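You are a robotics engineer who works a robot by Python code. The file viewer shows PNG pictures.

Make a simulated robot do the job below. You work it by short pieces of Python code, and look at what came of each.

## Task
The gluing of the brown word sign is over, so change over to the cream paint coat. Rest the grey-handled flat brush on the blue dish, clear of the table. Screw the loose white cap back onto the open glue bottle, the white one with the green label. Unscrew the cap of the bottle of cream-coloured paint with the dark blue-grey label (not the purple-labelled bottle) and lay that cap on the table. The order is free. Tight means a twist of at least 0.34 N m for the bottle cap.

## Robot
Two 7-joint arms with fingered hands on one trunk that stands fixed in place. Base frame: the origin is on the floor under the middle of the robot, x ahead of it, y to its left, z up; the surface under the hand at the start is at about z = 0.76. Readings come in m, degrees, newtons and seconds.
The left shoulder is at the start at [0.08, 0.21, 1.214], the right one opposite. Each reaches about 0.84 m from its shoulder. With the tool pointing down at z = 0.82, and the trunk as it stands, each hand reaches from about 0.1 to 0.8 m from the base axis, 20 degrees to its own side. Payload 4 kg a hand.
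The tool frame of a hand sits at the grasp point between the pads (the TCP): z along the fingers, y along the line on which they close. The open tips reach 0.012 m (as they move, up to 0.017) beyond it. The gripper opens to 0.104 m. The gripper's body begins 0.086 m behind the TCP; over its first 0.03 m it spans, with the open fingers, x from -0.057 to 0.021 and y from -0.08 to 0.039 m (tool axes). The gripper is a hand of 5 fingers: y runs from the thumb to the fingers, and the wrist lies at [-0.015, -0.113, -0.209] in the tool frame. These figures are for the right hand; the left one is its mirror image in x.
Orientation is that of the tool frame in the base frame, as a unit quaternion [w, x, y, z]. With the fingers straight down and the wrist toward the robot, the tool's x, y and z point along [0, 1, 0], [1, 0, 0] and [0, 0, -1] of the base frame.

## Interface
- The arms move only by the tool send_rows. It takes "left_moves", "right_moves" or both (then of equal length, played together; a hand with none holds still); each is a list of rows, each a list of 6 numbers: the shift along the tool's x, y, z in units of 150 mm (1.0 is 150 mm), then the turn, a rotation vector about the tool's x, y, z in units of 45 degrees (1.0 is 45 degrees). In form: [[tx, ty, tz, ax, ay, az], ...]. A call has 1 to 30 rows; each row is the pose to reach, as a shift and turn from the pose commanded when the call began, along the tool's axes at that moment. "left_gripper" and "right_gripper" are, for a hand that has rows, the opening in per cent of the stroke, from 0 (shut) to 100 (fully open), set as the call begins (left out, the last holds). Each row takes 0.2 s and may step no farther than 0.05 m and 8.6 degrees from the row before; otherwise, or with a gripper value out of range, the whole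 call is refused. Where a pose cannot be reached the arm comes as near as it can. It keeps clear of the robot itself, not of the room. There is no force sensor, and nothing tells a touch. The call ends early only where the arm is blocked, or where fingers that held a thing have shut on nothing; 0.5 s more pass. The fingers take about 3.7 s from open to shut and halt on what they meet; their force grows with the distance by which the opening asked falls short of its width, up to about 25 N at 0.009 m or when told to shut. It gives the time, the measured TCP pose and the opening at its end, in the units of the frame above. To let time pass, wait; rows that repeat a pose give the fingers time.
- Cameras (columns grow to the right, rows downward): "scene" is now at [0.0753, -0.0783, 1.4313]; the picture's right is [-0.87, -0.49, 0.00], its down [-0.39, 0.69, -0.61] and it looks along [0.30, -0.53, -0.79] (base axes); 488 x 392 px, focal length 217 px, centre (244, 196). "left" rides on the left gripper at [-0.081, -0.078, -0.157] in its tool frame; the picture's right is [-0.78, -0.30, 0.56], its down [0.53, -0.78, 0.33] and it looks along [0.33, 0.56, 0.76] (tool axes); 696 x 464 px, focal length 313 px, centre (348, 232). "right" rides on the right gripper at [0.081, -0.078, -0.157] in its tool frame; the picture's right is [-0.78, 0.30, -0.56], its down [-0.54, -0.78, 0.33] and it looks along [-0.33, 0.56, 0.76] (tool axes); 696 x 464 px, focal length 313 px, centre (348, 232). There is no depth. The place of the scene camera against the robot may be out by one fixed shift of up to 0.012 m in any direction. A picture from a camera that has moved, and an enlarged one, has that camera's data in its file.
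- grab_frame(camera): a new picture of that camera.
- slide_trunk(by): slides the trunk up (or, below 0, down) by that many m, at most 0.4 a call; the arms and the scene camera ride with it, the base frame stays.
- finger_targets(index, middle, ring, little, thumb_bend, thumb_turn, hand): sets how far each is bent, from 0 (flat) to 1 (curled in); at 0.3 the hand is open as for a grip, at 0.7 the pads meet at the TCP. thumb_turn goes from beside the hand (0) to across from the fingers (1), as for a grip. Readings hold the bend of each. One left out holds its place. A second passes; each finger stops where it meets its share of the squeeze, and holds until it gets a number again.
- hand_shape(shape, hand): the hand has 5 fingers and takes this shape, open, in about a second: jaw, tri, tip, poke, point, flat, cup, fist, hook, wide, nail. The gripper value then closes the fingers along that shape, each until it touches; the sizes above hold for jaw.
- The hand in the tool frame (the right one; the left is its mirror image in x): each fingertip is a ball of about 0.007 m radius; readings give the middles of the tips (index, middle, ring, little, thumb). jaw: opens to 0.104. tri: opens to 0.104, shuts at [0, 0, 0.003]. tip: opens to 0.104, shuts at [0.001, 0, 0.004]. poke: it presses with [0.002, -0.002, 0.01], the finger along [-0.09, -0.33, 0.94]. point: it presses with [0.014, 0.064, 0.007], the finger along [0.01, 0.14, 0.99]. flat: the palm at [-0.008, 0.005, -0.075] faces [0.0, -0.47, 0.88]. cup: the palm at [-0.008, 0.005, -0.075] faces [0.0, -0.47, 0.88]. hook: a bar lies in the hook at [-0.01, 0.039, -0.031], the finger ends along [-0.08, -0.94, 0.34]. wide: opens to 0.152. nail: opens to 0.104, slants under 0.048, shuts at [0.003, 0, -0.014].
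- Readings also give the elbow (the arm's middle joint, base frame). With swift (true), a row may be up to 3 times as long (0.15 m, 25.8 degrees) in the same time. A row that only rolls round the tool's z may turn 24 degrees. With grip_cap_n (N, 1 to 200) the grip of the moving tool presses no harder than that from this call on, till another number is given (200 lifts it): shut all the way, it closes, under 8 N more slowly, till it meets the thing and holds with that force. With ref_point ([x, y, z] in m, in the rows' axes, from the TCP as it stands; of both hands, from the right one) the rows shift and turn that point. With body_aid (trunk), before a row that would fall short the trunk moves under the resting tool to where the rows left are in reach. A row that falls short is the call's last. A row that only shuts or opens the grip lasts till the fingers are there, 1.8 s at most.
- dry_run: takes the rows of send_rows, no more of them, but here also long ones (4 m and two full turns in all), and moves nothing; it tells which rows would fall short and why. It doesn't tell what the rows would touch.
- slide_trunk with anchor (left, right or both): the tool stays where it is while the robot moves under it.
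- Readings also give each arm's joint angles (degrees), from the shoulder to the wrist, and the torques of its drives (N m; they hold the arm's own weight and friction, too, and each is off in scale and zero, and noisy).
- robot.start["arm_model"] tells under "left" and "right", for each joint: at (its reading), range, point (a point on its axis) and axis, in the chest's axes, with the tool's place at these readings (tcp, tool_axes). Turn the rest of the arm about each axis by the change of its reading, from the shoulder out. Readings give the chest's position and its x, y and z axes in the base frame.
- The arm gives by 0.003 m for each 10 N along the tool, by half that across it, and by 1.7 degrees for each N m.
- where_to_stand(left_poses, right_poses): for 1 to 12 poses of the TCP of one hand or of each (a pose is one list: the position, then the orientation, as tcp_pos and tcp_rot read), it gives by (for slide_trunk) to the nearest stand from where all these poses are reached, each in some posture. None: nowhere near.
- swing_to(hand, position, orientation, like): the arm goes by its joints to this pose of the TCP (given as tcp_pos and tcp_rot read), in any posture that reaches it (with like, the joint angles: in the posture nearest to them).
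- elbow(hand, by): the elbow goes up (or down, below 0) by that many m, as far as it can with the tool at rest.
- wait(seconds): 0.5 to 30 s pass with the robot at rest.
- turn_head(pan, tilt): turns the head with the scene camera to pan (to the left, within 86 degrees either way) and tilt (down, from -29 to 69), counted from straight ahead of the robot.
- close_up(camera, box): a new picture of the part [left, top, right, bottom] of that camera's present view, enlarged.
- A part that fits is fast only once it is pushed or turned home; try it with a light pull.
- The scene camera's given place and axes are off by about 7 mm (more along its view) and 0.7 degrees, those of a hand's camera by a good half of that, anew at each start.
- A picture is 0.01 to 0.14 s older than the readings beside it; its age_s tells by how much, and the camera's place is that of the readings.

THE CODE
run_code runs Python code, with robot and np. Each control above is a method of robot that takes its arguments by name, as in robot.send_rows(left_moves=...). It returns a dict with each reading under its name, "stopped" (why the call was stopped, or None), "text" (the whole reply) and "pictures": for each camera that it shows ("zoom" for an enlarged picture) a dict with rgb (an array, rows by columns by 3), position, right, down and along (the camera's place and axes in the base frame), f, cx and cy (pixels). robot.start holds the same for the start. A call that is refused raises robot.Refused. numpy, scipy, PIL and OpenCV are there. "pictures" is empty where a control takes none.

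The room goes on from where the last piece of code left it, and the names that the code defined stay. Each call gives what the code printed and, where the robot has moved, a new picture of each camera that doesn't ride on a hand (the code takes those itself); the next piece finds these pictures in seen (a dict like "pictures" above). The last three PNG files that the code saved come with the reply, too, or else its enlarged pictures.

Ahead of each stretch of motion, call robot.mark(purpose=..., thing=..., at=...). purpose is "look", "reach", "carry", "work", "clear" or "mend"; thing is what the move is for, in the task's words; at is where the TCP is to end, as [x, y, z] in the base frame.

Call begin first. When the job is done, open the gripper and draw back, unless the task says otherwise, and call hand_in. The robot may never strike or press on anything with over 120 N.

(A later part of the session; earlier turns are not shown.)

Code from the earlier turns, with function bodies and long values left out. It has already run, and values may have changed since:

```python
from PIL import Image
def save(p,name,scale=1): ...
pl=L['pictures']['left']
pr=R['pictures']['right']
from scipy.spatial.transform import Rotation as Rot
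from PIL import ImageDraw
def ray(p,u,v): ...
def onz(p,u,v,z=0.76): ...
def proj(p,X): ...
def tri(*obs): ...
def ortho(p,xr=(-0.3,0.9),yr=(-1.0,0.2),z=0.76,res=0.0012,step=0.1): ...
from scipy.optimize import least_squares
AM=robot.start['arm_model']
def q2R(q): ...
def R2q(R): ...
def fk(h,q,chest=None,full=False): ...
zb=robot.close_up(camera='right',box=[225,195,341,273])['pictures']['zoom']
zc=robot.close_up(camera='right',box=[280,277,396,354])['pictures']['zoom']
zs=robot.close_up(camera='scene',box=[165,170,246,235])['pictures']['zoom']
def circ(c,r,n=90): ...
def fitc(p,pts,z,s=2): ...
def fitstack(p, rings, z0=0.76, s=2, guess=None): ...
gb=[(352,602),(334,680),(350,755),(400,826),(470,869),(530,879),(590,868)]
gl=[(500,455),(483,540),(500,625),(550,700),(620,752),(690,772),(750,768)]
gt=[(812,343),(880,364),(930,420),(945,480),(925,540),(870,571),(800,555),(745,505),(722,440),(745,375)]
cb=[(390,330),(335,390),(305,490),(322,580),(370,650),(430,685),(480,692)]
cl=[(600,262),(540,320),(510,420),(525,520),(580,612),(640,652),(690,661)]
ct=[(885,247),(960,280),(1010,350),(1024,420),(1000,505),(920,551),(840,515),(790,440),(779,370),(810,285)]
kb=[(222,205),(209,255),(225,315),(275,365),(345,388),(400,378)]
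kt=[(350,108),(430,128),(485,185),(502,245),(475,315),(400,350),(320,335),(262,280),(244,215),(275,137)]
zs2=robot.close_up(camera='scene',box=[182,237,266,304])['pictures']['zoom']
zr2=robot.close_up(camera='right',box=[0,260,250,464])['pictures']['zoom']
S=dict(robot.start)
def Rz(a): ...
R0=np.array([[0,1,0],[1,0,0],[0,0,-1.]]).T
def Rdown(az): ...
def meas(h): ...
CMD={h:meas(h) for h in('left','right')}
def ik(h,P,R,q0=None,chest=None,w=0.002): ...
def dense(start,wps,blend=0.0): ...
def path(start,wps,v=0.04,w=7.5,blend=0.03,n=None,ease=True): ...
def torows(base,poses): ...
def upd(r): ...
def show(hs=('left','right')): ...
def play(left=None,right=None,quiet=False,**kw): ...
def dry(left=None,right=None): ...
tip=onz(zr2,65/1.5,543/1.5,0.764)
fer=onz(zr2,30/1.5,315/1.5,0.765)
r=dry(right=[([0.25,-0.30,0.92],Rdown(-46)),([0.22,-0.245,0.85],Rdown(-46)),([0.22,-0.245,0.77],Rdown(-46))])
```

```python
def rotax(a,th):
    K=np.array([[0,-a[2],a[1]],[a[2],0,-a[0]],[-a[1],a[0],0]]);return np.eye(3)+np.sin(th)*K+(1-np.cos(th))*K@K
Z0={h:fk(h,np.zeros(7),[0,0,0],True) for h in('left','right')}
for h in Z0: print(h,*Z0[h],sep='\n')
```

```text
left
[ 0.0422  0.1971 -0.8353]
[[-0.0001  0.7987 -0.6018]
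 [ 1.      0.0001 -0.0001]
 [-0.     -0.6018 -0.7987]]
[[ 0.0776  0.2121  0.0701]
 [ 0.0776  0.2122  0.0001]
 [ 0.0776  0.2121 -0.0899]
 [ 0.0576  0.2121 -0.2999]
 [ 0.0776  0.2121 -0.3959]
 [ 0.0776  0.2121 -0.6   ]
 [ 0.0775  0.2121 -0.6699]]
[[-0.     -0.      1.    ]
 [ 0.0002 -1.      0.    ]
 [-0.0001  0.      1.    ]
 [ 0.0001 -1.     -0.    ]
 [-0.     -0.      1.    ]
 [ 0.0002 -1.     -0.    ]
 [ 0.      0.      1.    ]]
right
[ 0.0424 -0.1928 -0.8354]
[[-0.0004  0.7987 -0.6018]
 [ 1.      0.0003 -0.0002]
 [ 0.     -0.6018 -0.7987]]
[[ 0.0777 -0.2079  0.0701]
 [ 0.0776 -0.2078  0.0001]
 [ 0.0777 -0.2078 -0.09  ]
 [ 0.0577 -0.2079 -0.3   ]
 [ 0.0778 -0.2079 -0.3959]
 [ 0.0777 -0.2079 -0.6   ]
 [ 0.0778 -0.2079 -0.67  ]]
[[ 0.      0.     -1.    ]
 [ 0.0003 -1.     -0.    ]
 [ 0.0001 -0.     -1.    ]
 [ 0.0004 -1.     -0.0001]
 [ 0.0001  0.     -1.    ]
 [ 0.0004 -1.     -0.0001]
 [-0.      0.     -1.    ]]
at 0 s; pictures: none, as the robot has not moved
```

```python
def Ry(a): return Rot.from_euler('y',a,degrees=True).as_matrix()
def Rx(a): return Rot.from_euler('x',a,degrees=True).as_matrix()
wrap=lambda a:(np.asarray(a)+180)%360-180
import warnings;warnings.filterwarnings('ignore')
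def wrist(h,P,R): return np.array(P)+R@np.array([0.015 if h=='left' else -0.015,-0.1133,-0.2092])
def allik(h,P,R,cz=None,step=6):
    c=np.array(S['chest position'],float)
    if cz is not None:c[2]=cz
    s=1 if h=='left' else -1
    Sh=Z0[h][2][1]+c;W=wrist(h,P,R);D=W-Sh;d=np.linalg.norm(D);l=np.hypot(.3,.02)
    if d>=2*l: return np.zeros((0,7)),np.zeros((0,3)),np.zeros(0),np.zeros(0)
    q4=np.degrees(2*np.arccos(d/2/l)+2*np.arctan(.02/.3)*-1)
    e=np.array([-.02,0,-.3]);wl=e+Ry(-q4)@np.array([.02,0,-.3])
    A=Rot.align_vectors([D/d],[wl/np.linalg.norm(wl)])[0]
    R3=Rot.from_rotvec(np.outer(np.radians(np.arange(0,360,step)),D/d))*A
    E=R3.apply(e)+Sh
    a=R3.as_euler('ZYZ',degrees=True)
    b=((R3*Rot.from_matrix(Ry(-q4))).inv()*Rot.from_matrix(R@Z0[h][1].T)).as_euler('ZYZ',degrees=True)
    alt=lambda x:np.c_[wrap(x[:,0]+180),-x[:,1],wrap(x[:,2]+180)]
    Q=np.vstack([np.c_[aa*[s,-1,s],np.full(len(a),q4),bb*[s,-1,s]] for aa in(a,alt(a)) for bb in(b,alt(b))]);E=np.vstack([E]*4)
    rg=np.array(AM[h]['range']);m=np.minimum(Q-rg[:,0],rg[:,1]-Q).min(1)
    t=np.linspace(0,1,6)[:,None,None];seg=E[None]*(1-t)+W*t
    dxy=np.maximum(np.abs(seg[...,:2]-c[:2])-[0.03,0.06],0)
    cl=(np.linalg.norm(dxy,axis=-1)-0.08-0.05).min(0)
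    ok=m>0
    return Q[ok],E[ok],m[ok],cl[ok]
def best(h,P,R,cz=None,br=None,minel=0.86):
    Q,E,m,cl=allik(h,P,R,cz)
    if br is not None and len(Q):
        k=(np.sign(Q[:,5])==br)&(Q[:,1]>0);Q,E,m,cl=Q[k],E[k],m[k],cl[k]
    if not len(Q): return -99,None,None
    sc=np.minimum(np.minimum(m,cl*500),(E[:,2]-minel)*500);i=np.argmax(sc);return round(float(sc[i])),Q[i].round(),E[i].round(3)
print(best('right',*meas('right'),br=-1),fk('right',best('right',*meas('right'),br=-1)[1])[0])
for cz in(1.21,1.31,1.40,1.46):
  for P,az in(([0.225,-0.245,0.765],-46),([0.225,-0.245,0.85],-46),([0.12,-0.5,0.80],-46),([0.12,-0.5,0.80],0),([0.225,-0.245,0.765],134)):
    print(cz,P,az,best('right',P,Rdown(az),cz,-1),best('right',P,Rdown(az),cz)[:2])
```

```text
(15, array([   9.,  109.,   95.,  119.,  -75.,  -99., -127.]), array([ 0.362, -0.234,  1.311])) [ 0.2901 -0.4448  1.0284]
1.21 [0.225, -0.245, 0.765] -46 (-99, None, None) (11, array([-91., -53.,  15., 124., -17., -95., 127.]))
1.21 [0.225, -0.245, 0.85] -46 (-99, None, None) (7, array([ -96.,  -58.,   23.,  140.,  -11., -108.,  125.]))
1.21 [0.12, -0.5, 0.8] -46 (25, array([ -6.,  18., 122., 112.,  20., -90., -70.]), array([ 0.181, -0.181,  0.929])) (25, array([ -6.,  18., 122., 112.,  20., -90., -70.]))
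1.21 [0.12, -0.5, 0.8] 0 (13, array([  52.,   71.,  117.,   96.,  -52., -101., -159.]), array([ 0.271, -0.423,  1.119])) (29, array([-15., -37.,  90.,  96.,  72., -83., -72.]))
1.21 [0.225, -0.245, 0.765] 134 (23, array([  84.,   63., -124.,  101.,   91.,  -77., -113.]), array([ 0.091, -0.483,  1.086])) (23, array([  84.,   63., -124.,  101.,   91.,  -77., -113.]))
1.31 [0.225, -0.245, 0.765] -46 (-99, None, None) (11, array([-95., -46.,  13., 103., -18., -84., 136.]))
1.31 [0.225, -0.245, 0.85] -46 (-99, None, None) (11, array([-91., -52.,  15., 121., -18., -93., 128.]))
1.31 [0.12, -0.5, 0.8] -46 (21, array([ 12.,  32., 126.,  95.,  11., -79., -98.]), array([ 0.249, -0.229,  1.063])) (21, array([ -2., -45.,  52.,  95.,  47., -32., -16.]))
1.31 [0.12, -0.5, 0.8] 0 (19, array([  51.,   54.,  117.,   80.,  -36.,  -95., -153.]), array([ 0.248, -0.392,  1.14 ])) (28, array([-16., -38.,  78.,  80.,  77., -66., -84.]))
1.31 [0.225, -0.245, 0.765] 134 (21, array([  85.,   48., -126.,   83.,   80.,  -76., -123.]), array([ 0.081, -0.44 ,  1.117])) (24, array([ -82.,  -34.,   62.,   83.,   63.,  -91., -128.]))
1.4 [0.225, -0.245, 0.765] -46 (-99, None, None) (11, array([-95., -36.,  12.,  81., -21., -72., 141.]))
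1.4 [0.225, -0.245, 0.85] -46 (-99, None, None) (11, array([-95., -45.,  13., 102., -19., -83., 137.]))
1.4 [0.12, -0.5, 0.8] -46 (22, array([  11.,   23.,  125.,   75.,   20.,  -64., -102.]), array([ 0.208, -0.218,  1.129])) (26, array([-11., -40.,  49.,  75.,  56., -17., -25.]))
1.4 [0.12, -0.5, 0.8] 0 (31, array([  66.,   12.,   50.,   59.,   24.,  -84., -120.]), array([ 0.114, -0.251,  1.104])) (34, array([-25., -32.,  80.,  59.,  81., -57., -98.]))
1.4 [0.225, -0.245, 0.765] 134 (25, array([  80.,   36., -122.,   61.,   77.,  -71., -136.]), array([ 0.096, -0.396,  1.164])) (28, array([-34.,  34., 119.,  61., 131.,  86., -12.]))
1.46 [0.225, -0.245, 0.765] -46 (-99, None, None) (11, array([-90., -27.,  13.,  63., -28., -62., 143.]))
1.46 [0.225, -0.245, 0.85] -46 (-99, None, None) (11, array([-95., -39.,  12.,  87., -21., -75., 140.]))
1.46 [0.12, -0.5, 0.8] -46 (32, array([  15.,   14.,  115.,   59.,   30.,  -53., -103.]), array([ 0.164, -0.214,  1.172])) (32, array([  15.,   14.,  115.,   59.,   30.,  -53., -103.]))
1.46 [0.12, -0.5, 0.8] 0 (37, array([  70.,   21.,   65.,   40.,    9.,  -75., -133.]), array([ 0.13 , -0.298,  1.177])) (38, array([ -40.,  -26.,   99.,   40.,   81.,  -56., -112.]))
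1.46 [0.225, -0.245, 0.765] 134 (26, array([  64.,   32., -117.,   40.,   87.,  -63., -146.]), array([ 0.134, -0.367,  1.209])) (38, array([  68.,   28., -109.,   40., -104.,   67.,   33.]))
at 0 s; pictures: none, as the robot has not moved
```

```python
def Rside(h,az,pitch):
    z=Rz(az)@np.array([np.cos(np.radians(pitch)),0,-np.sin(np.radians(pitch))])
    y=Rz(az)@np.array([0,-1. if h=='right' else 1.,0]);return np.c_[np.cross(y,z),y,z]
for P,az in(([0.17,-0.53,0.98],-10),([0.17,-0.53,0.98],0),([0.13,-0.52,0.98],10),([0.22,-0.50,1.0],-30)):
    print(P,az);r=dry(right=[(P,Rdown(az)),([0.2,-0.42,0.95],Rdown(60)),([0.225,-0.25,0.86],Rdown(134)),([0.225,-0.245,0.77],Rdown(134))])
for cz in(1.15,1.21,1.26,1.31):
    print(cz,'cap',best('right',[.4436,-.396,.775],Rdown(126),cz,-1),best('right',[.4436,-.396,.87],Rdown(126),cz,-1)[:2])
    for n,P,az in(('glue',[.4065,-.441,.805],20),('cream',[.358,-.555,.805],0),('work',[.42,-.15,.805],60),('work',[.42,-.15,.805],90)):
        print('   ',n,az,best('right',P,Rside('right',az,25),cz))
    print('    L',[(az,best('left',[.42,-.15,.85],Rdown(az),cz,-1)[0]) for az in range(-210,100,30)])
```

```text
[0.17, -0.53, 0.98] -10
right hand would fall short: row 1, 2, 3, 4 (row 1: joint 1, 6 at its end (1 is at the shoulder); short by 0.098 m and 6.0 degrees; another posture of the arm reaches the last pose; with body_aid the robot looks for a place from which the rows are in reach)
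right fingertips at the last pose, as now bent (base frame): [[0.179, -0.207, 0.767], [0.191, -0.195, 0.766], [0.203, -0.183, 0.77], [0.215, -0.174, 0.789], [0.265, -0.287, 0.769]]
[0.17, -0.53, 0.98] 0
right hand would fall short: row 1, 2, 3, 4 (row 1: joint 1, 6 at its end (1 is at the shoulder); short by 0.101 m and 0.0 degrees; another posture of the arm reaches the last pose; with body_aid the robot looks for a place from which the rows are in reach)
right fingertips at the last pose, as now bent (base frame): [[0.179, -0.207, 0.767], [0.191, -0.195, 0.766], [0.203, -0.183, 0.77], [0.215, -0.174, 0.789], [0.265, -0.287, 0.769]]
[0.13, -0.52, 0.98] 10
right hand would fall short: row 1, 2, 3, 4 (row 1: joint 1, 6 at its end (1 is at the shoulder); short by 0.142 m and 8.0 degrees; another posture of the arm reaches the last pose; with body_aid the robot looks for a place from which the rows are in reach)
right fingertips at the last pose, as now bent (base frame): [[0.179, -0.207, 0.767], [0.191, -0.195, 0.766], [0.203, -0.183, 0.77], [0.215, -0.174, 0.789], [0.265, -0.287, 0.769]]
[0.22, -0.5, 1.0] -30
right hand would fall short: row 2, 3, 4 (row 2: joint 1, 6 at its end (1 is at the shoulder); short by 0.087 m and 81.0 degrees; another posture of the arm reaches the last pose; with body_aid the robot looks for a place from which the rows are in reach)
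right fingertips at the last pose, as now bent (base frame): [[0.179, -0.207, 0.767], [0.191, -0.195, 0.766], [0.203, -0.183, 0.77], [0.215, -0.174, 0.789], [0.265, -0.287, 0.769]]
1.15 cap (23, array([  50.,   84., -124.,   43.,  136.,  -91., -142.]), array([ 0.26 , -0.449,  1.128])) (19, array([  53.,   96., -123.,   51.,  143.,  -96., -138.]))
    glue 20 (28, array([-31., -38.,  54., 102.,  49.,  -9.,  54.]), array([-0.095, -0.295,  0.92 ]))
    cream 0 (29, array([-30., -37.,  62.,  97.,  -1., -11., 110.]), array([-0.094, -0.289,  0.917]))
    work 60 (28, array([-43., -36.,  33., 110.,  60., -12.,  31.]), array([-0.067, -0.33 ,  0.916]))
    work 90 (27, array([-74., -37.,  67.,  94., 106., -45.,  -9.]), array([ 0.01 , -0.383,  0.914]))
    L [(-210, -99), (-180, 5), (-150, 31), (-120, 48), (-90, 56), (-60, 54), (-30, 45), (0, 33), (30, 27), (60, 18), (90, 13)]
1.21 cap (25, array([  46.,   74., -121.,   32.,  131.,  -90., -147.]), array([ 0.268, -0.432,  1.138])) (22, array([  52.,   88., -122.,   47.,  137.,  -93., -140.]))
    glue 20 (36, array([-24., -29.,  51.,  90., 102., -10.,  -7.]), array([-0.071, -0.261,  0.955]))
    cream 0 (36, array([-26., -29.,  61.,  86.,  33.,  -2.,  67.]), array([-0.067, -0.261,  0.952]))
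    work 60 (37, array([-28., -29.,  25.,  98.,  95., -17., -14.]), array([-0.067, -0.278,  0.956]))
    work 90 (38, array([-67., -23.,  70.,  83.,  98., -55., -20.]), array([ 0.013, -0.316,  0.937]))
    L [(-210, -99), (-180, -99), (-150, 29), (-120, 51), (-90, 62), (-60, 60), (-30, 48), (0, 35), (30, 27), (60, 22), (90, 8)]
1.26 cap (15, array([  39.,   67., -128.,   17.,  139.,  -90., -154.]), array([ 0.288, -0.399,  1.154])) (23, array([  50.,   80., -119.,   40.,  131.,  -92., -142.]))
    glue 20 (39, array([-29., -27.,  52.,  79., -33.,  12., 126.]), array([-0.058, -0.269,  0.999]))
    cream 0 (39, array([-31., -27.,  62.,  75.,  24.,   7.,  77.]), array([-0.055, -0.271,  0.998]))
    work 60 (40, array([-30., -26.,  25.,  86., 121., -18., -42.]), array([-0.052, -0.276,  0.998]))
    work 90 (41, array([-66., -15.,  76.,  71.,  94., -61., -30.]), array([ 0.029, -0.276,  0.971]))
    L [(-210, -99), (-180, -99), (-150, 19), (-120, 46), (-90, 63), (-60, 63), (-30, 52), (0, 39), (30, 31), (60, 24), (90, -99)]
1.31 cap (-99, None, None) (25, array([  46.,   74., -121.,   31.,  131.,  -90., -147.]))
    glue 20 (42, array([-37., -24.,  56.,  66., -10.,  19., 104.]), array([-0.037, -0.277,  1.041]))
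    cream 0 (41, array([-40., -25.,  66.,  61.,  23.,  16.,  79.]), array([-0.035, -0.282,  1.041]))
    work 60 (43, array([-42., -23.,  30.,  73., -27.,  21., 109.]), array([-0.028, -0.293,  1.042]))
    work 90 (25, array([-82., -14.,  89.,  58., 100., -60., -41.]), array([ 0.049, -0.278,  1.019]))
    L [(-210, -99), (-180, -99), (-150, -99), (-120, 37), (-90, 58), (-60, 68), (-30, 57), (0, 42), (30, 34), (60, 19), (90, -99)]
at 0 s; pictures: scene
```

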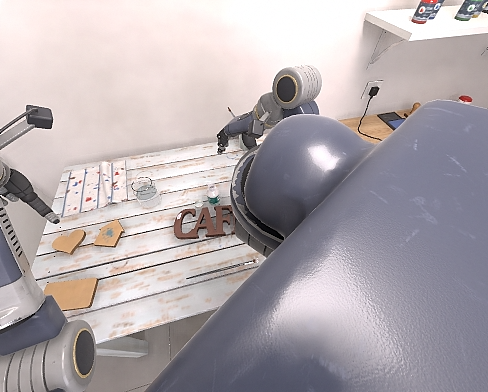

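```python
def dp(h,poses,q0=None,cz=None,maxstep=22,verbose=True,minel=0.87):
    q0=np.array(S[h+'_joint angles'] if q0 is None else q0,float)
    Qp=q0[None];cost=np.zeros(1);back=[]
    for i,(P,R) in enumerate(poses):
        Q,E,m,cl=allik(h,P,R,cz,step=3)
        if not len(Q): print('no ik at',i,P);return None
        sc=np.minimum(np.minimum(m,cl*500+10),(E[:,2]-minel)*500)
        d=np.abs(Q[:,None]-Qp[None]);c=(d**2).sum(-1)/100+np.where(d.max(-1)>maxstep,1e6,0)+cost[None]
        j=c.argmin(1);cost=c.min(1)+np.where(sc<0,1e6,20/(np.maximum(sc,0)+2))
        if cost.min()>=1e6: print('break at',i,'of',len(poses),P);return None
        back.append((Q,E,sc,j));Qp=Q
    k=cost.argmin();out=[]
    for Q,E,sc,j in back[::-1]: out.append((Q[k],E[k],sc[k]));k=j[k]
    out=out[::-1]
    if verbose:
        for i in sorted(set(list(range(0,len(out),max(1,len(out)//5)))+[len(out)-1])): print(i,out[i][0].round(),out[i][1].round(2),round(out[i][2]))
    return out
def dry1(**k):
    import io,contextlib
    with contextlib.redirect_stdout(io.StringIO()): r=dry(**k)
    print('\n'.join(l for l in r['text'].split('\n') if 'fingertips' not in l))
for wps in ([([0.28,-0.45,0.97],Rdown(60)),([0.24,-0.42,0.95],Rdown(125))],
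            [([0.30,-0.45,0.95],Rdown(30)),([0.25,-0.42,0.92],Rdown(125))],
            [([0.32,-0.44,0.98],Rdown(50)),([0.27,-0.40,0.94],Rdown(125))]):
    wps=wps+[([0.225,-0.25,0.85],Rdown(134)),([0.225,-0.245,0.77],Rdown(134))]
    dp('right',path(CMD['right'],wps));dry1(right=wps)
```

```text
0 [ 101.   43.  -38.  118.   68. -112.  -20.] [ 0.03 -0.4   0.98] 3
5 [ 104.   48.  -49.  102.   84. -112.  -54.] [ 0.01 -0.41  1.  ] 3
10 [ 104.   61.  -68.   91.   99. -112.  -86.] [-0.   -0.46  1.06] 3
15 [ 100.   80.  -91.   91.  113. -108. -116.] [ 0.01 -0.5   1.16] 7
20 [  91.   79. -111.  109.  107.  -89. -114.] [ 0.05 -0.51  1.16] 16
24 [  83.   66. -125.  102.   93.  -75. -113.] [ 0.1  -0.49  1.1 ] 22
every row is in reach
0 [ 102.   42.  -40.  118.   67. -110.  -21.] [ 0.03 -0.39  0.98] 5
4 [ 103.   39.  -48.  102.   73. -109.  -56.] [ 0.03 -0.38  0.97] 4
8 [ 105.   51.  -62.   94.   89. -111.  -78.] [ 0.   -0.43  1.02] 2
12 [ 103.   66.  -80.   89.  102. -109. -102.] [ 0.   -0.47  1.09] 4
16 [  96.   81.  -98.   91.  110. -104. -125.] [ 0.03 -0.5   1.17] 11
20 [  88.   75. -114.  110.  103.  -85. -111.] [ 0.07 -0.5   1.14] 19
23 [  83.   66. -125.  102.   93.  -75. -113.] [ 0.1  -0.49  1.1 ] 22
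every row is in reach
0 [ 100.   43.  -38.  118.   67. -112.  -20.] [ 0.03 -0.4   0.98] 3
4 [ 101.   49.  -49.  104.   81. -107.  -46.] [ 0.02 -0.42  1.  ] 6
8 [  99.   58.  -62.   93.   95. -107.  -71.] [ 0.02 -0.45  1.05] 8
12 [  98.   72.  -81.   89.  109. -105.  -97.] [ 0.02 -0.49  1.12] 9
16 [  92.   85.  -98.   92.  116. -102. -121.] [ 0.05 -0.51  1.19] 13
20 [  87.   75. -113.  111.  103.  -86. -110.] [ 0.07 -0.5   1.14] 20
23 [  83.   66. -125.  102.   93.  -75. -113.] [ 0.1  -0.49  1.1 ] 22
every row is in reach
at 0 s; pictures: scene
```

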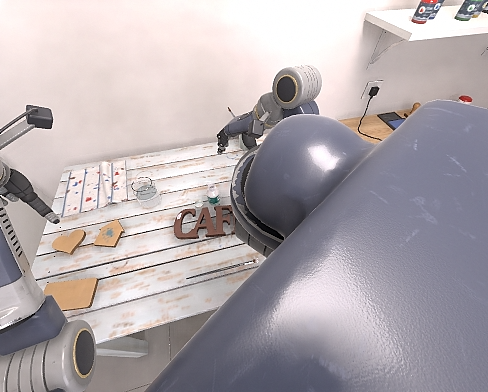

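```python
PICS=[('right',pr,meas('right')),('left',pl,meas('left'))]
def grab(c,name=None,scale=1.5):
    p=robot.grab_frame(camera=c)['pictures'][c]
    if c!='scene': PICS.append((c,p,meas(c)))
    if name: save(p,name,scale)
    return p
def zoom(c,X,half=0.05,name=None,p=None,scale=2):
    p=robot.grab_frame(camera=c)['pictures'][c] if p is None else p
    u,v=proj(p,X);d=(np.array(X)-p['position'])@p['along'];H,W=p['rgb'].shape[:2]
    hh=min(max(half/d*p['f'],H/12),H/2);hw=hh*W/H
    u=np.clip(u,hw,W-hw);v=np.clip(v,hh,H-hh)
    z=robot.close_up(camera=c,box=[int(round(x)) for x in(u-hw,v-hh,u+hw,v+hh)])['pictures']['zoom']
    if name: save(z,name,scale)
    return z
robot.mark(purpose='reach',thing='grey-handled flat brush',at=[0.225,-0.245,0.77])
play(right=path(CMD['right'],[([0.28,-0.45,0.97],Rdown(60)),([0.24,-0.42,0.95],Rdown(125))],w=8.2))
pr2=grab('right','r.png');ortho(pr2).save('o1.png')
```

```text
t 4.4 stopped None chest [0.0014, -0.0024, 1.2125]
right [ 0.2385 -0.4204  0.9494] err mm [-1.5 -0.4 -0.6] deg [ 0.14 -0.07  0.02] w 0.1037 bend [0.3, 0.3, 0.3, 0.3, 0.3, 0.97]
   q [99.3, 76.4, -88.4, 94.6, 107.1, -114.9, -122.8] tau [1.54, 10.71, 3.47, 2.04, 0.74, -0.5, 0.01] elbow [0.0136, -0.4938, 1.1411]
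at 4 s; pictures: scene, r.png, o1.png
```

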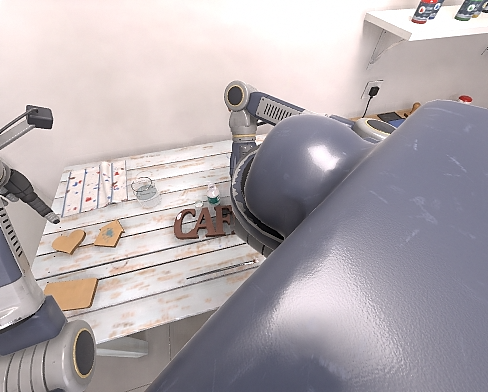

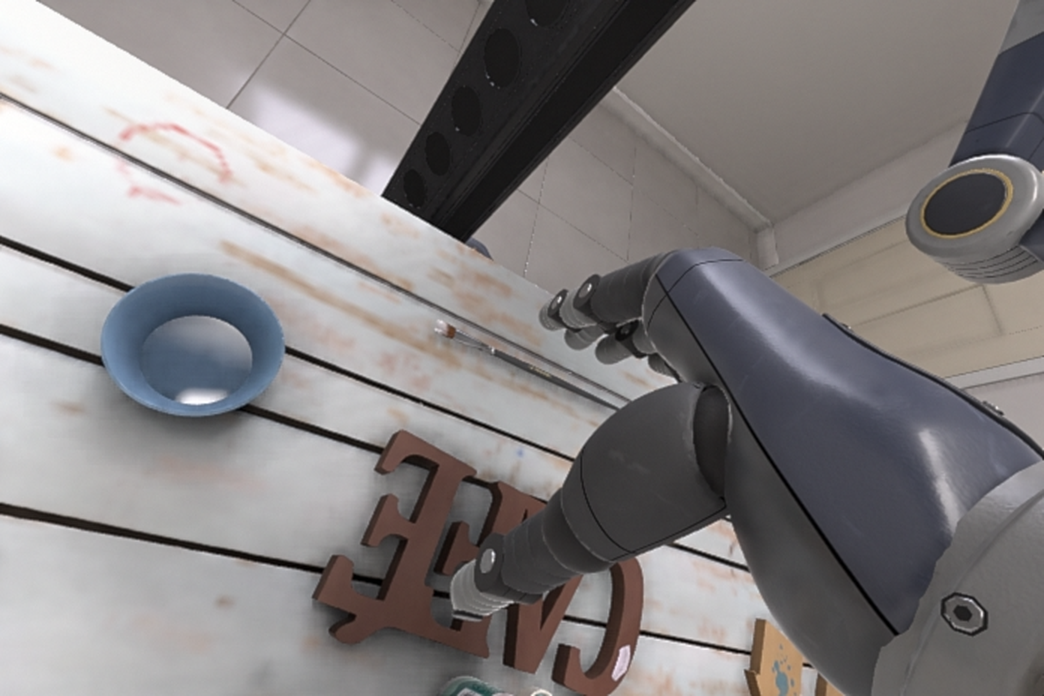

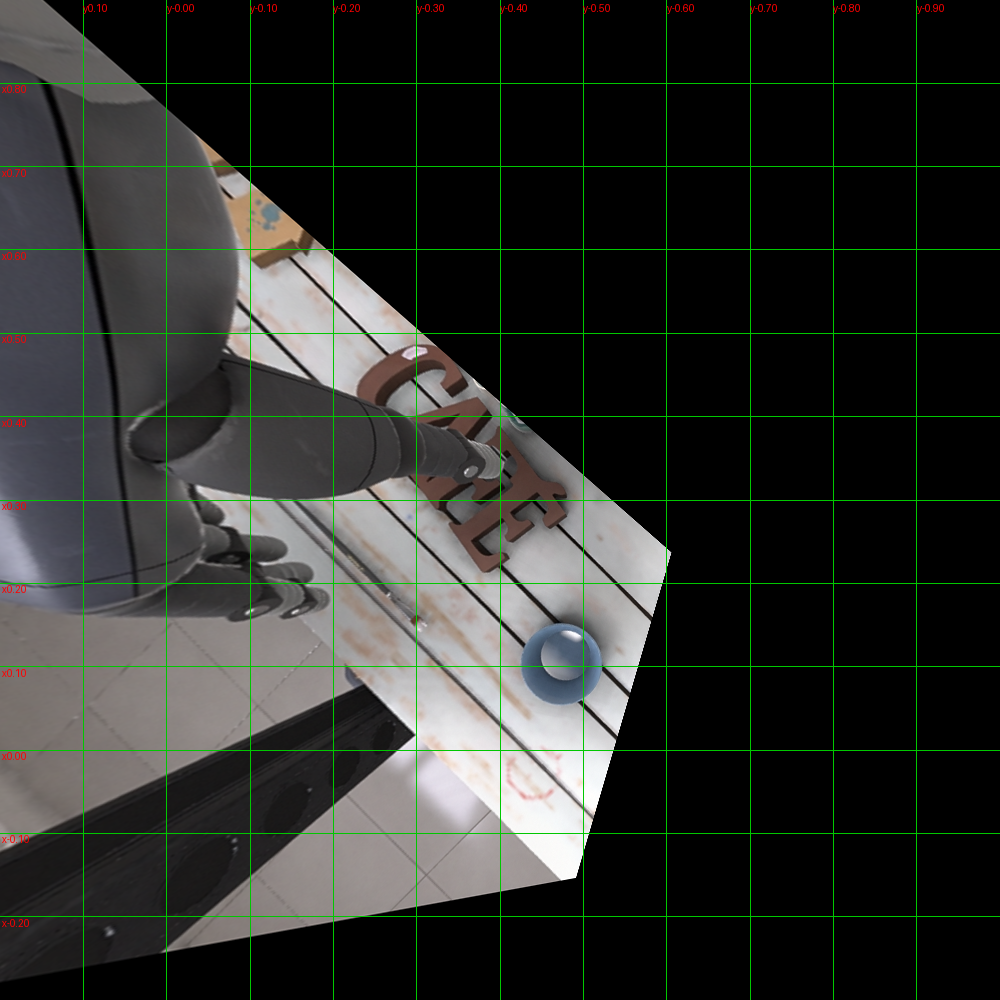

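```python
zd=zoom('right',[0.115,-0.48,0.78],0.06,'a.png',pr2)
zbr=zoom('right',[0.22,-0.245,0.765],0.06,'b.png',pr2)
zsg=zoom('right',[0.26,-0.40,0.77],0.10,'c.png',pr2)
```

```text
at 4 s; pictures: a.png, b.png, c.png
```

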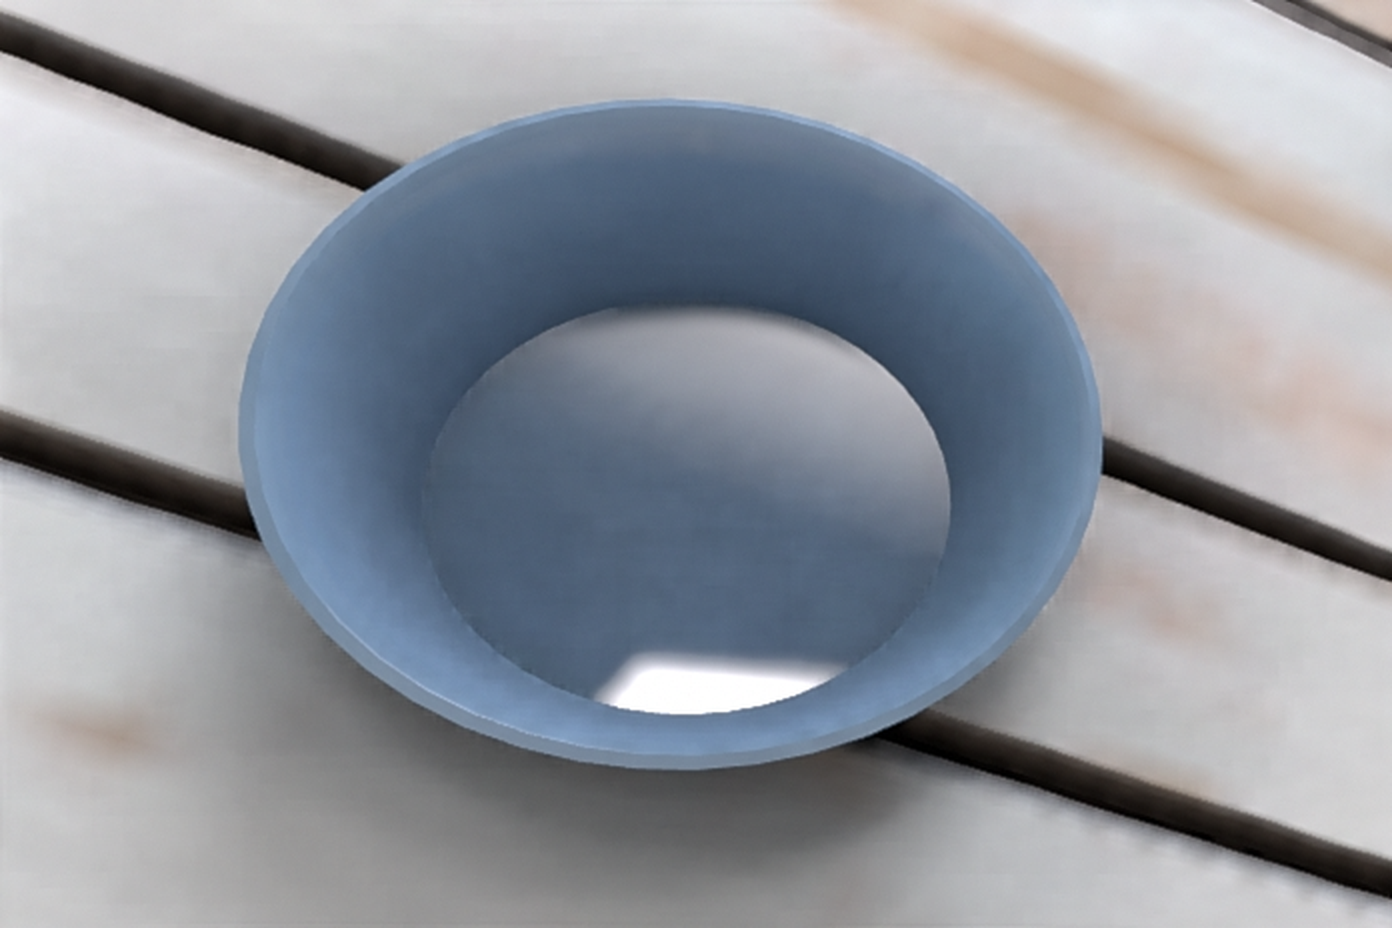

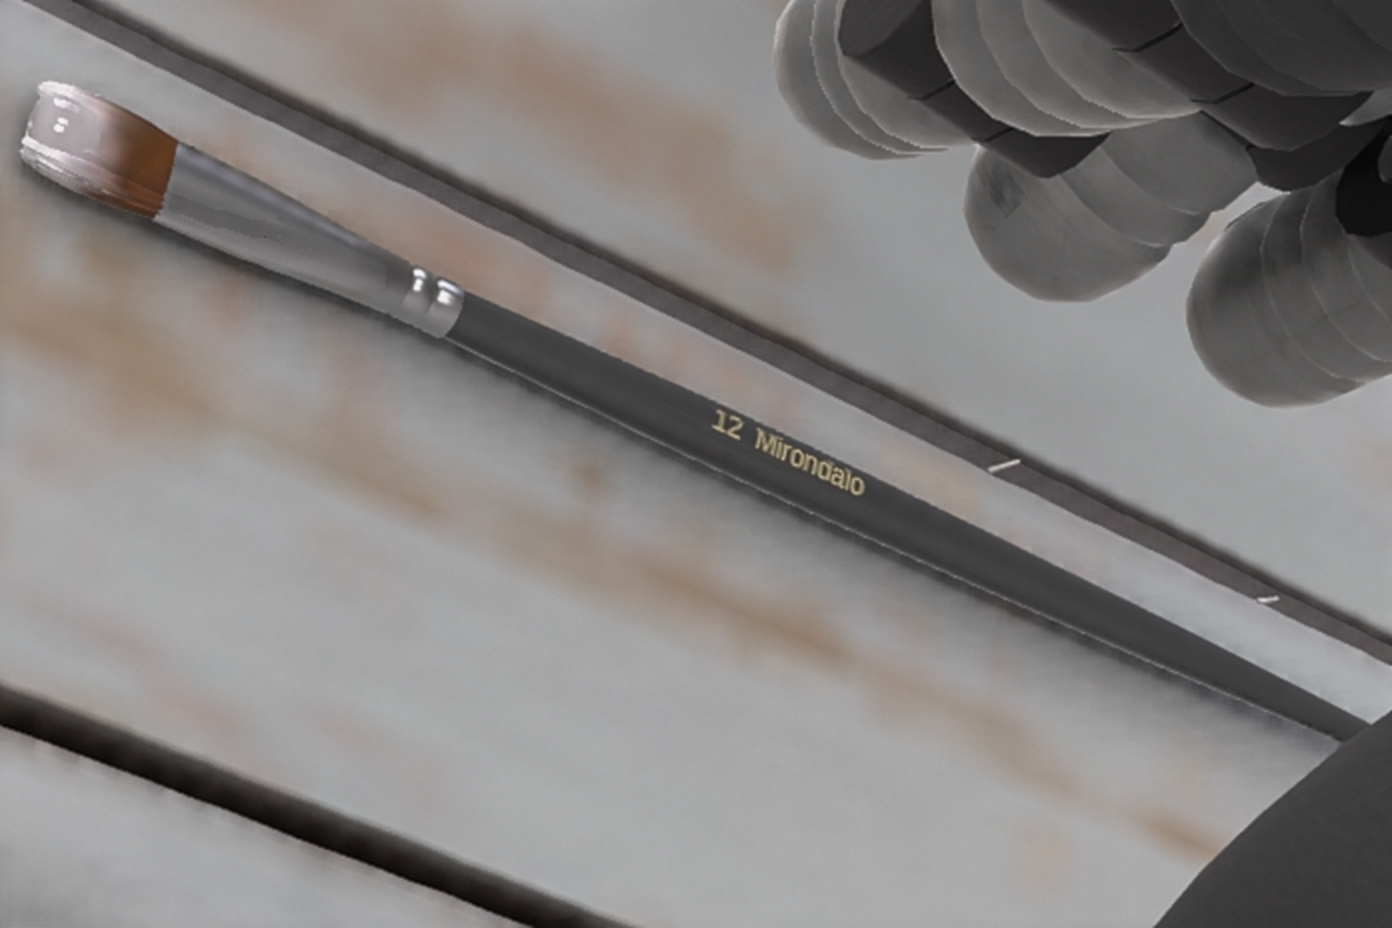

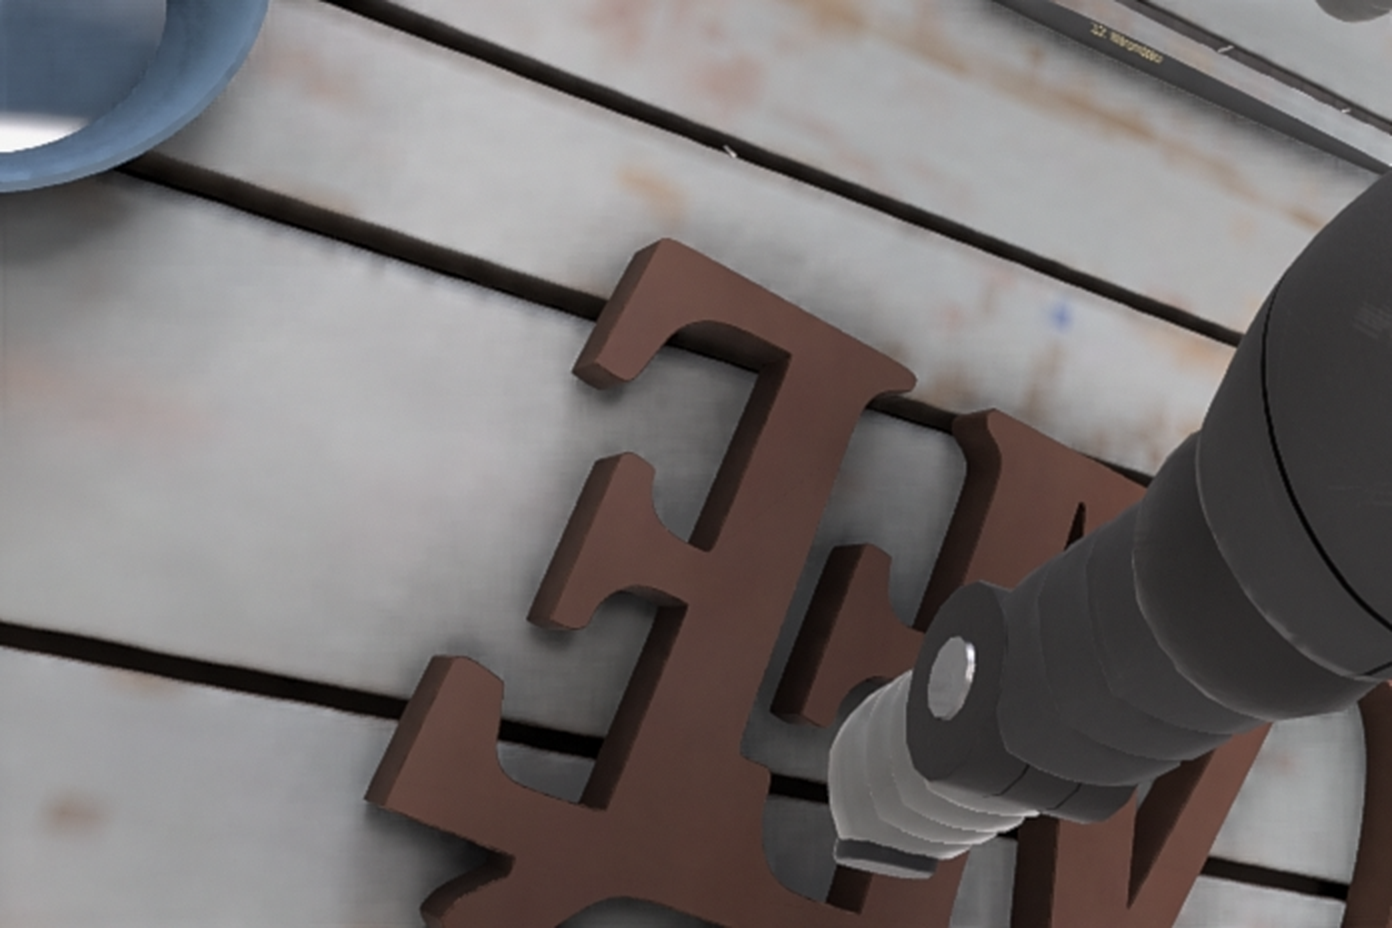

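```python
M=[((392,386),(730,152)),((362,61),(1061,316)),((933,409),(70,813)),((889,299),(384,808)),((554,254),(790,353)),((847,199),(606,808))]
for a,b in M: print(tri((zr2,a[0]/1.5,a[1]/1.5),(zsg,b[0]/2,b[1]/2)))
print('fer',tri((zr2,20,316/1.5),(zbr,453/2,313/2)))
for u,v in((28,120),(167,180),(453,313),(790,465),(1355,730),(1004,466),(1268,600)): print(onz(zbr,u/2,v/2,0.7645))
print(onz(zs2,361/2,484/2),onz(zs2,167/2,533/2))
rim=[(660,99),(850,132),(1000,228),(1085,360),(1102,450),(1060,590),(930,708),(690,770),(480,735),(320,630),(245,500),(240,400),(290,275),(405,165)]
for z in(0.78,0.79,0.80):print(fitc(zd,rim,z))
o,d=ray(zbr,400,235);print('dia',np.linalg.norm(onz(zbr,400,235,.7645)-o)*np.linalg.norm(ray(zbr,815/2,438/2)[1]-ray(zbr,785/2,503/2)[1]))
```

```text
(array([ 0.2042, -0.3608,  0.7723]), [0.0015, 0.0015])
(array([ 0.2798, -0.2989,  0.7718]), [0.0021, 0.0021])
(array([ 0.2549, -0.52  ,  0.7732]), [0.002, 0.002])
(array([ 0.2802, -0.4822,  0.7888]), [0.0015, 0.0015])
(array([ 0.2502, -0.3778,  0.7889]), [0.0021, 0.0021])
(array([ 0.3033, -0.4514,  0.7917]), [0.0019, 0.0019])
fer (array([ 0.1915, -0.279 ,  0.7777]), [0.0014, 0.0014])
[ 0.1472 -0.3119  0.7645]
[ 0.16   -0.2982  0.7645]
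[ 0.189  -0.269   0.7645]
[ 0.226  -0.2309  0.7645]
[ 0.2991 -0.1578  0.7645]
[ 0.2403 -0.196   0.7645]
[ 0.2763 -0.1613  0.7645]
[ 0.2545 -0.2083  0.76  ] [ 0.291  -0.1738  0.76  ]
(array([ 0.11  , -0.4766,  0.0461]), np.float64(0.00048538428398909456))
(array([ 0.1133, -0.4782,  0.0447]), np.float64(0.0004705270978982018))
(array([ 0.1165, -0.4798,  0.0433]), np.float64(0.0004556699118883206))
dia 0.009502497889023725
at 4 s; pictures: none, as the robot has not moved
```

```python
zt0=robot.close_up(camera='right',box=[340,165,456,255])['pictures']['zoom'];zt1=robot.close_up(camera='right',box=[265,345,381,422])['pictures']['zoom'];tips0=(np.array(S['right_fingertips']),meas('right'))
upd(robot.hand_shape(shape='nail',hand='right'));print(S['right_fingertips'],S['right_bend'])
play(right=path(CMD['right'],[([0.222,-0.26,0.87],Rdown(135)),([0.220,-0.243,0.835],Rdown(135))]),right_gripper=22)
print(S['right_fingertips'])
pr3=grab('right','r.png')
def tipsW(h):
    p,r=meas(h);return np.array(S[h+'_fingertips'])@r.T+p
def overlay(p,name,balls=(),lines=(),scale=2):
    im=Image.fromarray(np.asarray(p['rgb']).astype('uint8'));im=im.resize((int(im.width*scale),int(im.height*scale)),Image.LANCZOS);d=ImageDraw.Draw(im)
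    for X in balls:
        u,v=proj(p,X)*scale;r=0.007*p['f']/((X-p['position'])@p['along'])*scale;d.ellipse([u-r,v-r,u+r,v+r],outline=(255,0,0))
    for l in lines: d.line([tuple(x) for x in proj(p,np.array(l))*scale],fill=(0,255,0))
    im.save(name)
z3=zoom('right',[0.222,-0.25,0.80],0.05,None,pr3);overlay(z3,'a.png',tipsW('right'))
```

```text
[[0.001, 0.0572, 0.0038], [-0.0085, -0.004, -0.0418], [-0.0247, -0.0069, -0.0496], [-0.0374, -0.0075, -0.056], [-0.0004, -0.0593, 0.0027]] [0.31, 0.9, 0.92, 0.92, 0.3, 0.97]
t 7.2 stopped None chest [0.0025, -0.0007, 1.2125]
right [ 0.2185 -0.2424  0.8366] err mm [-1.5  0.6  1.6] deg [-0.11 -0.04  0.18] w 0.0225 bend [0.72, 0.93, 0.95, 0.96, 0.5, 1.0]
   q [85.7, 70.9, -118.5, 113.1, 96.7, -81.7, -106.7] tau [1.54, 9.06, 2.62, 3.87, 0.91, -0.2, -0.08] elbow [0.0859, -0.4973, 1.1227]
[[0.003, 0.0169, -0.0136], [-0.0099, -0.0031, -0.0475], [-0.0252, -0.0068, -0.0548], [-0.0359, -0.0079, -0.0624], [0.0027, -0.0175, -0.0159]]
at 7 s; pictures: scene, r.png, a.png
```

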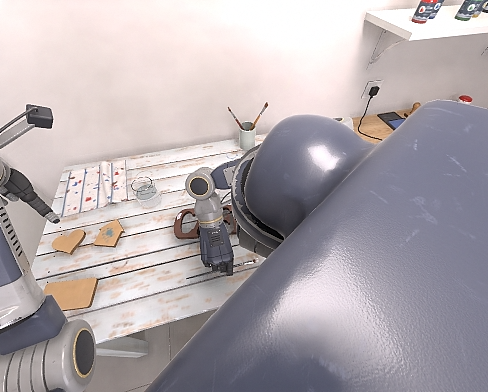

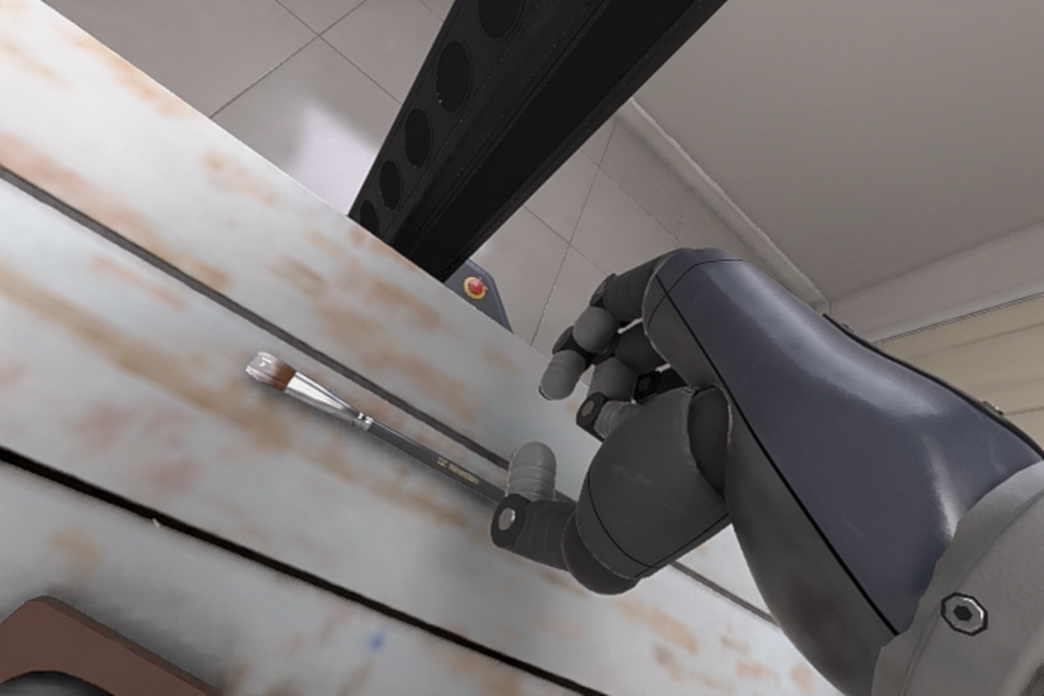

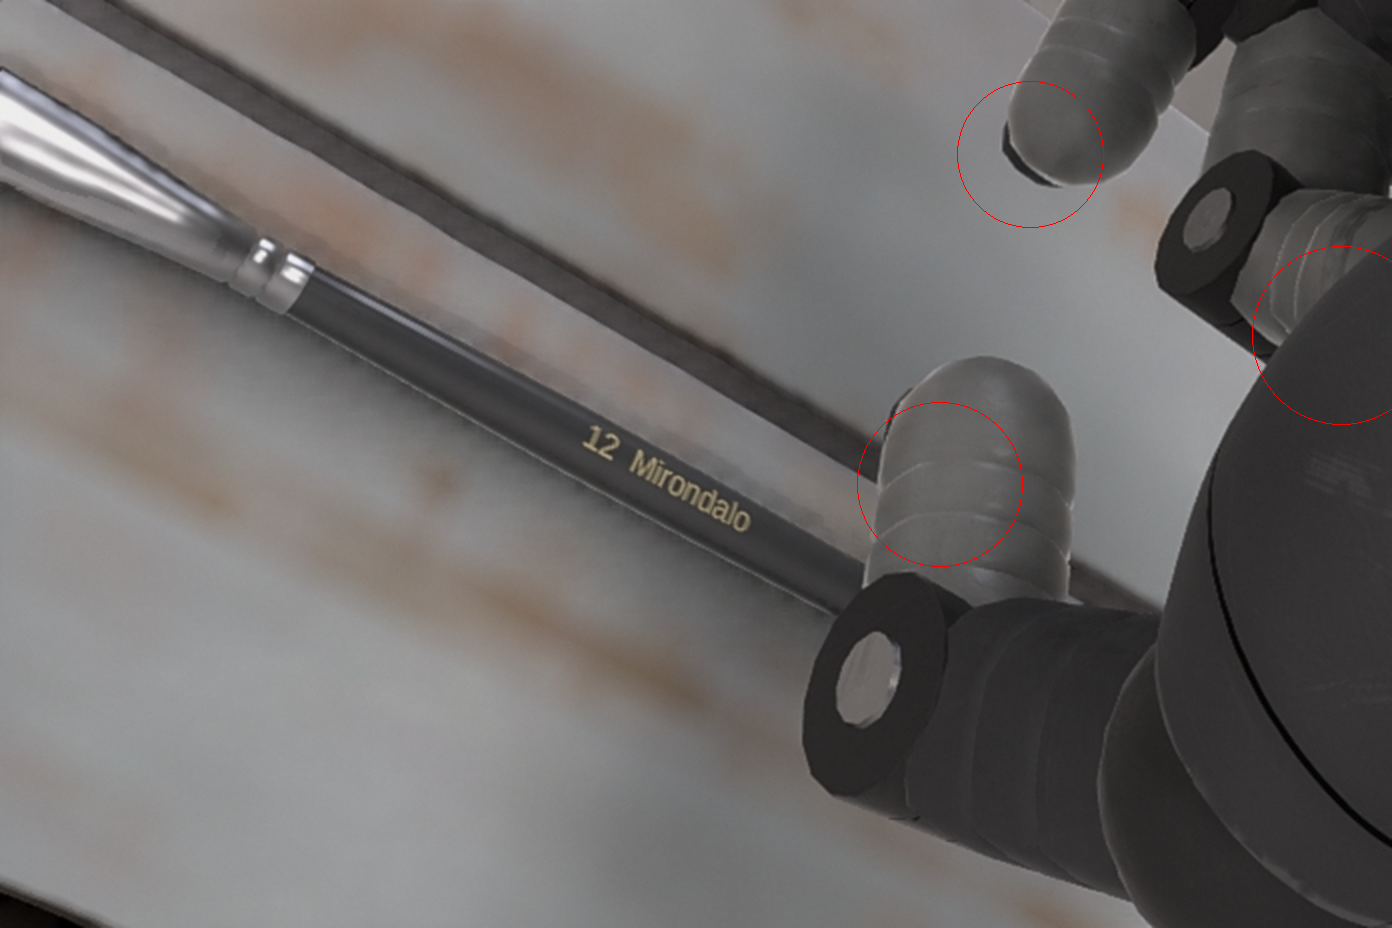

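```python
CAL={'right':np.zeros(6),'left':np.zeros(6),'scene':np.zeros(6)}
def cor(p,c,x=None):
    x=CAL[c] if x is None else x
    B=np.c_[p['right'],p['down'],p['along']];B2=B@Rot.from_rotvec(x[3:]).as_matrix()
    q=dict(p);q.update(position=np.array(p['position'])+B@x[:3],right=B2[:,0],down=B2[:,1],along=B2[:,2]);return q
T0=tips0[0]@tips0[1][1].T+tips0[1][0];T3=tipsW('right')
KNOWN=[('right',z3,(1083/2,110/2),T3[0]),('right',z3,(982/2,450/2),T3[4]),('right',zbr,(1065/2,200/2),T0[1]),('right',zbr,(1287/2,308/2),T0[2]),('right',zbr,(875/2,58/2),T0[0])]
r_='right'
TAB=[[(r_,zr2,392/1.5,386/1.5),(r_,zsg,365,76),(r_,pr3,104,348)],
     [(r_,zr2,362/1.5,61/1.5),(r_,zsg,530.5,158),(r_,pr3,376/1.5,641/1.5),('scene',zs2,445/2,106/2)],
     [(r_,zr2,933/1.5,409/1.5),(r_,zsg,35,406.5)],
     [(r_,z3,218,241),(r_,zbr,583/2,235)],
     [(r_,zbr,502,233),('scene',zs2,361/2,242)],[(r_,zbr,634,300),('scene',zs2,167/2,533/2)]]
FREE=[[(r_,zr2,a[0]/1.5,a[1]/1.5),(r_,zsg,b[0]/2,b[1]/2)] for a,b in M[3:]]+[
     [(r_,zr2,523/1.5,387/1.5),(r_,zsg,333,119.5),(r_,pr3,47/1.5,597/1.5)],
     [(r_,zr2,20,316/1.5),(r_,zbr,453/2,313/2),(r_,z3,150,145),('scene',zs2,341,162)],
     [(r_,z3,601/2,221),(r_,zbr,364,212)],
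     [(r_,zb,373/2,229/2),('scene',zs,409/2,403/2)],[(r_,zb,833/2,457/2),('scene',zs,561/2,191/2)],
     [(r_,zb,205/2,336/2),('scene',zs,457/2,455/2)],[(r_,zb,232/2,483/2),('scene',zs,516/2,449/2)]]
def ba():
    global ZT
    cs=['right','left','scene']
    def f(x,det=False):
        C={c:x[6*i:6*i+6] for i,c in enumerate(cs)};zt=x[18];out=[]
        for c in cs: out+=list(C[c]/(np.r_[[.003]*3,[.005]*3]*(1.8 if c=='scene' else 1)))
        out.append((zt-0.76)/0.006);cache={}
        def cp(c,p):
            if id(p) not in cache: cache[id(p)]=cor(p,c,C[c])
            return cache[id(p)]
        a=[];b=[];e=[]
        for c,p,uv,X in KNOWN:
            o,d=ray(cp(c,p),*uv);a+=list(np.cross(d,X-o)/0.001)
        for obs in TAB:
            P=np.array([onz(cp(c,p),u,v,zt)[:2] for c,p,u,v in obs]);b+=list(((P-P.mean(0))/0.0008).ravel())
        for obs in FREE:
            X=tri(*[(cp(c,p),u,v) for c,p,u,v in obs])[0]
            for c,p,u,v in obs:
                o,d=ray(cp(c,p),u,v);e+=list(np.cross(d,X-o)/0.0007)
        if det: print('rms',[np.sqrt(np.mean(np.square(k))).round(2) for k in(a,b,e)])
        return np.array(out+a+b+e)
    r=least_squares(f,np.r_[CAL['right'],CAL['left'],CAL['scene'],0.76],loss='soft_l1',f_scale=2,x_scale=0.003)
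    sd=np.sqrt(np.diag(np.linalg.inv(r.jac.T@r.jac)));f(r.x,True)
    for i,c in enumerate(cs): CAL[c]=r.x[6*i:6*i+6];print(c,CAL[c],sd[6*i:6*i+6])
    ZT=r.x[18];print('table',ZT,sd[18])
ba()
for o in FREE: print(tri(*[(cor(p,c),u,v) for c,p,u,v in o]))
```

```text
rms [np.float64(0.53), np.float64(0.49), np.float64(0.37)]
right [-0.0044  0.0034  0.0039 -0.0011 -0.0024 -0.0015] [0.0009 0.0007 0.0009 0.0019 0.0031 0.0022]
left [ 0.  0.  0.  0. -0. -0.] [0.003 0.003 0.003 0.005 0.005 0.005]
scene [ 0.0054  0.0065 -0.0034 -0.0063 -0.0019 -0.0136] [0.0043 0.0049 0.0034 0.0064 0.0056 0.0063]
table 0.7593860577926006 0.002188603454179692
(array([ 0.2805, -0.4836,  0.7757]), [0.0005, 0.0005])
(array([ 0.2498, -0.3774,  0.7758]), [0.0002, 0.0002])
(array([ 0.3039, -0.4523,  0.7789]), [0.0, 0.0])
(array([ 0.2147, -0.3899,  0.7725]), [0.0013, 0.0003, 0.0011])
(array([ 0.1899, -0.2769,  0.764 ]), [0.0004, 0.0004, 0.0003, 0.0001])
(array([ 0.2179, -0.2501,  0.7694]), [0.0002, 0.0002])
(array([ 0.4389, -0.3949,  0.7706]), [0.0002, 0.0002])
(array([ 0.4033, -0.4404,  0.8463]), [0.0002, 0.0002])
(array([ 0.4128, -0.3849,  0.7745]), [0.0004, 0.0004])
(array([ 0.3993, -0.3962,  0.7733]), [0.0003, 0.0003])
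at 7 s; pictures: none, as the robot has not moved
```

```python
btip=onz(cor(zbr,r_),14,60,0.7635);bend_=onz(cor(zs2,'scene'),24,489/2,0.764)
b1=onz(cor(z3,r_),150,145,0.7642);b2=onz(cor(z3,r_),850/2,585/2,0.7642)
print(btip,bend_,np.linalg.norm(bend_-btip),b1,b2)
bd=(b2-b1)/np.linalg.norm(b2-b1);baz=np.degrees(np.arctan2(bd[1],bd[0]));G=b1+bd*(0.102-np.linalg.norm(b1-btip));print(baz,G)
Rb=Rdown(baz+90);Pb=G-Rb@np.array([0.003,0,0]);Pb[2]=0.757
robot.mark(purpose='reach',thing='grey-handled flat brush',at=[float(Pb[0]),float(Pb[1]),0.752])
play(right=path(CMD['right'],[(Pb+[0,0,0.04],Rb),(Pb,Rb)],v=0.018,blend=0.01))
pr4=grab('right');z4=zoom('right',G,0.04,None,pr4);overlay(cor(z4,r_),'a.png',tipsW('right'),[[btip,b1,b2]]);print(tipsW('right'))
zs4=zoom('scene',G,0.05,'b.png')
```

```text
[ 0.1493 -0.3184  0.7635] [ 0.3085 -0.1585  0.764 ] 0.2256054694148449 [ 0.1901 -0.2773  0.7642] [ 0.2456 -0.2207  0.7642]
45.56751510682434 [ 0.221  -0.2458  0.7642]
t 8.8 stopped None chest [0.0027, -0.0006, 1.2127]
right [ 0.2217 -0.2432  0.7584] err mm [-1.4  0.5  1.4] deg [-0.15  0.06  0.08] w 0.0236 bend [0.72, 0.93, 0.95, 0.96, 0.5, 1.0]
   q [83.8, 62.4, -126.0, 101.1, 89.5, -76.2, -113.4] tau [1.58, 8.17, 1.97, 4.2, 0.76, -0.23, -0.06] elbow [0.0933, -0.4804, 1.0826]
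[[ 0.206  -0.2328  0.7724]
 [ 0.2309 -0.2396  0.805 ]
 [ 0.2442 -0.2298  0.8131]
 [ 0.2525 -0.2229  0.8207]
 [ 0.2334 -0.2589  0.7735]]
at 9 s; pictures: scene, a.png, b.png
```

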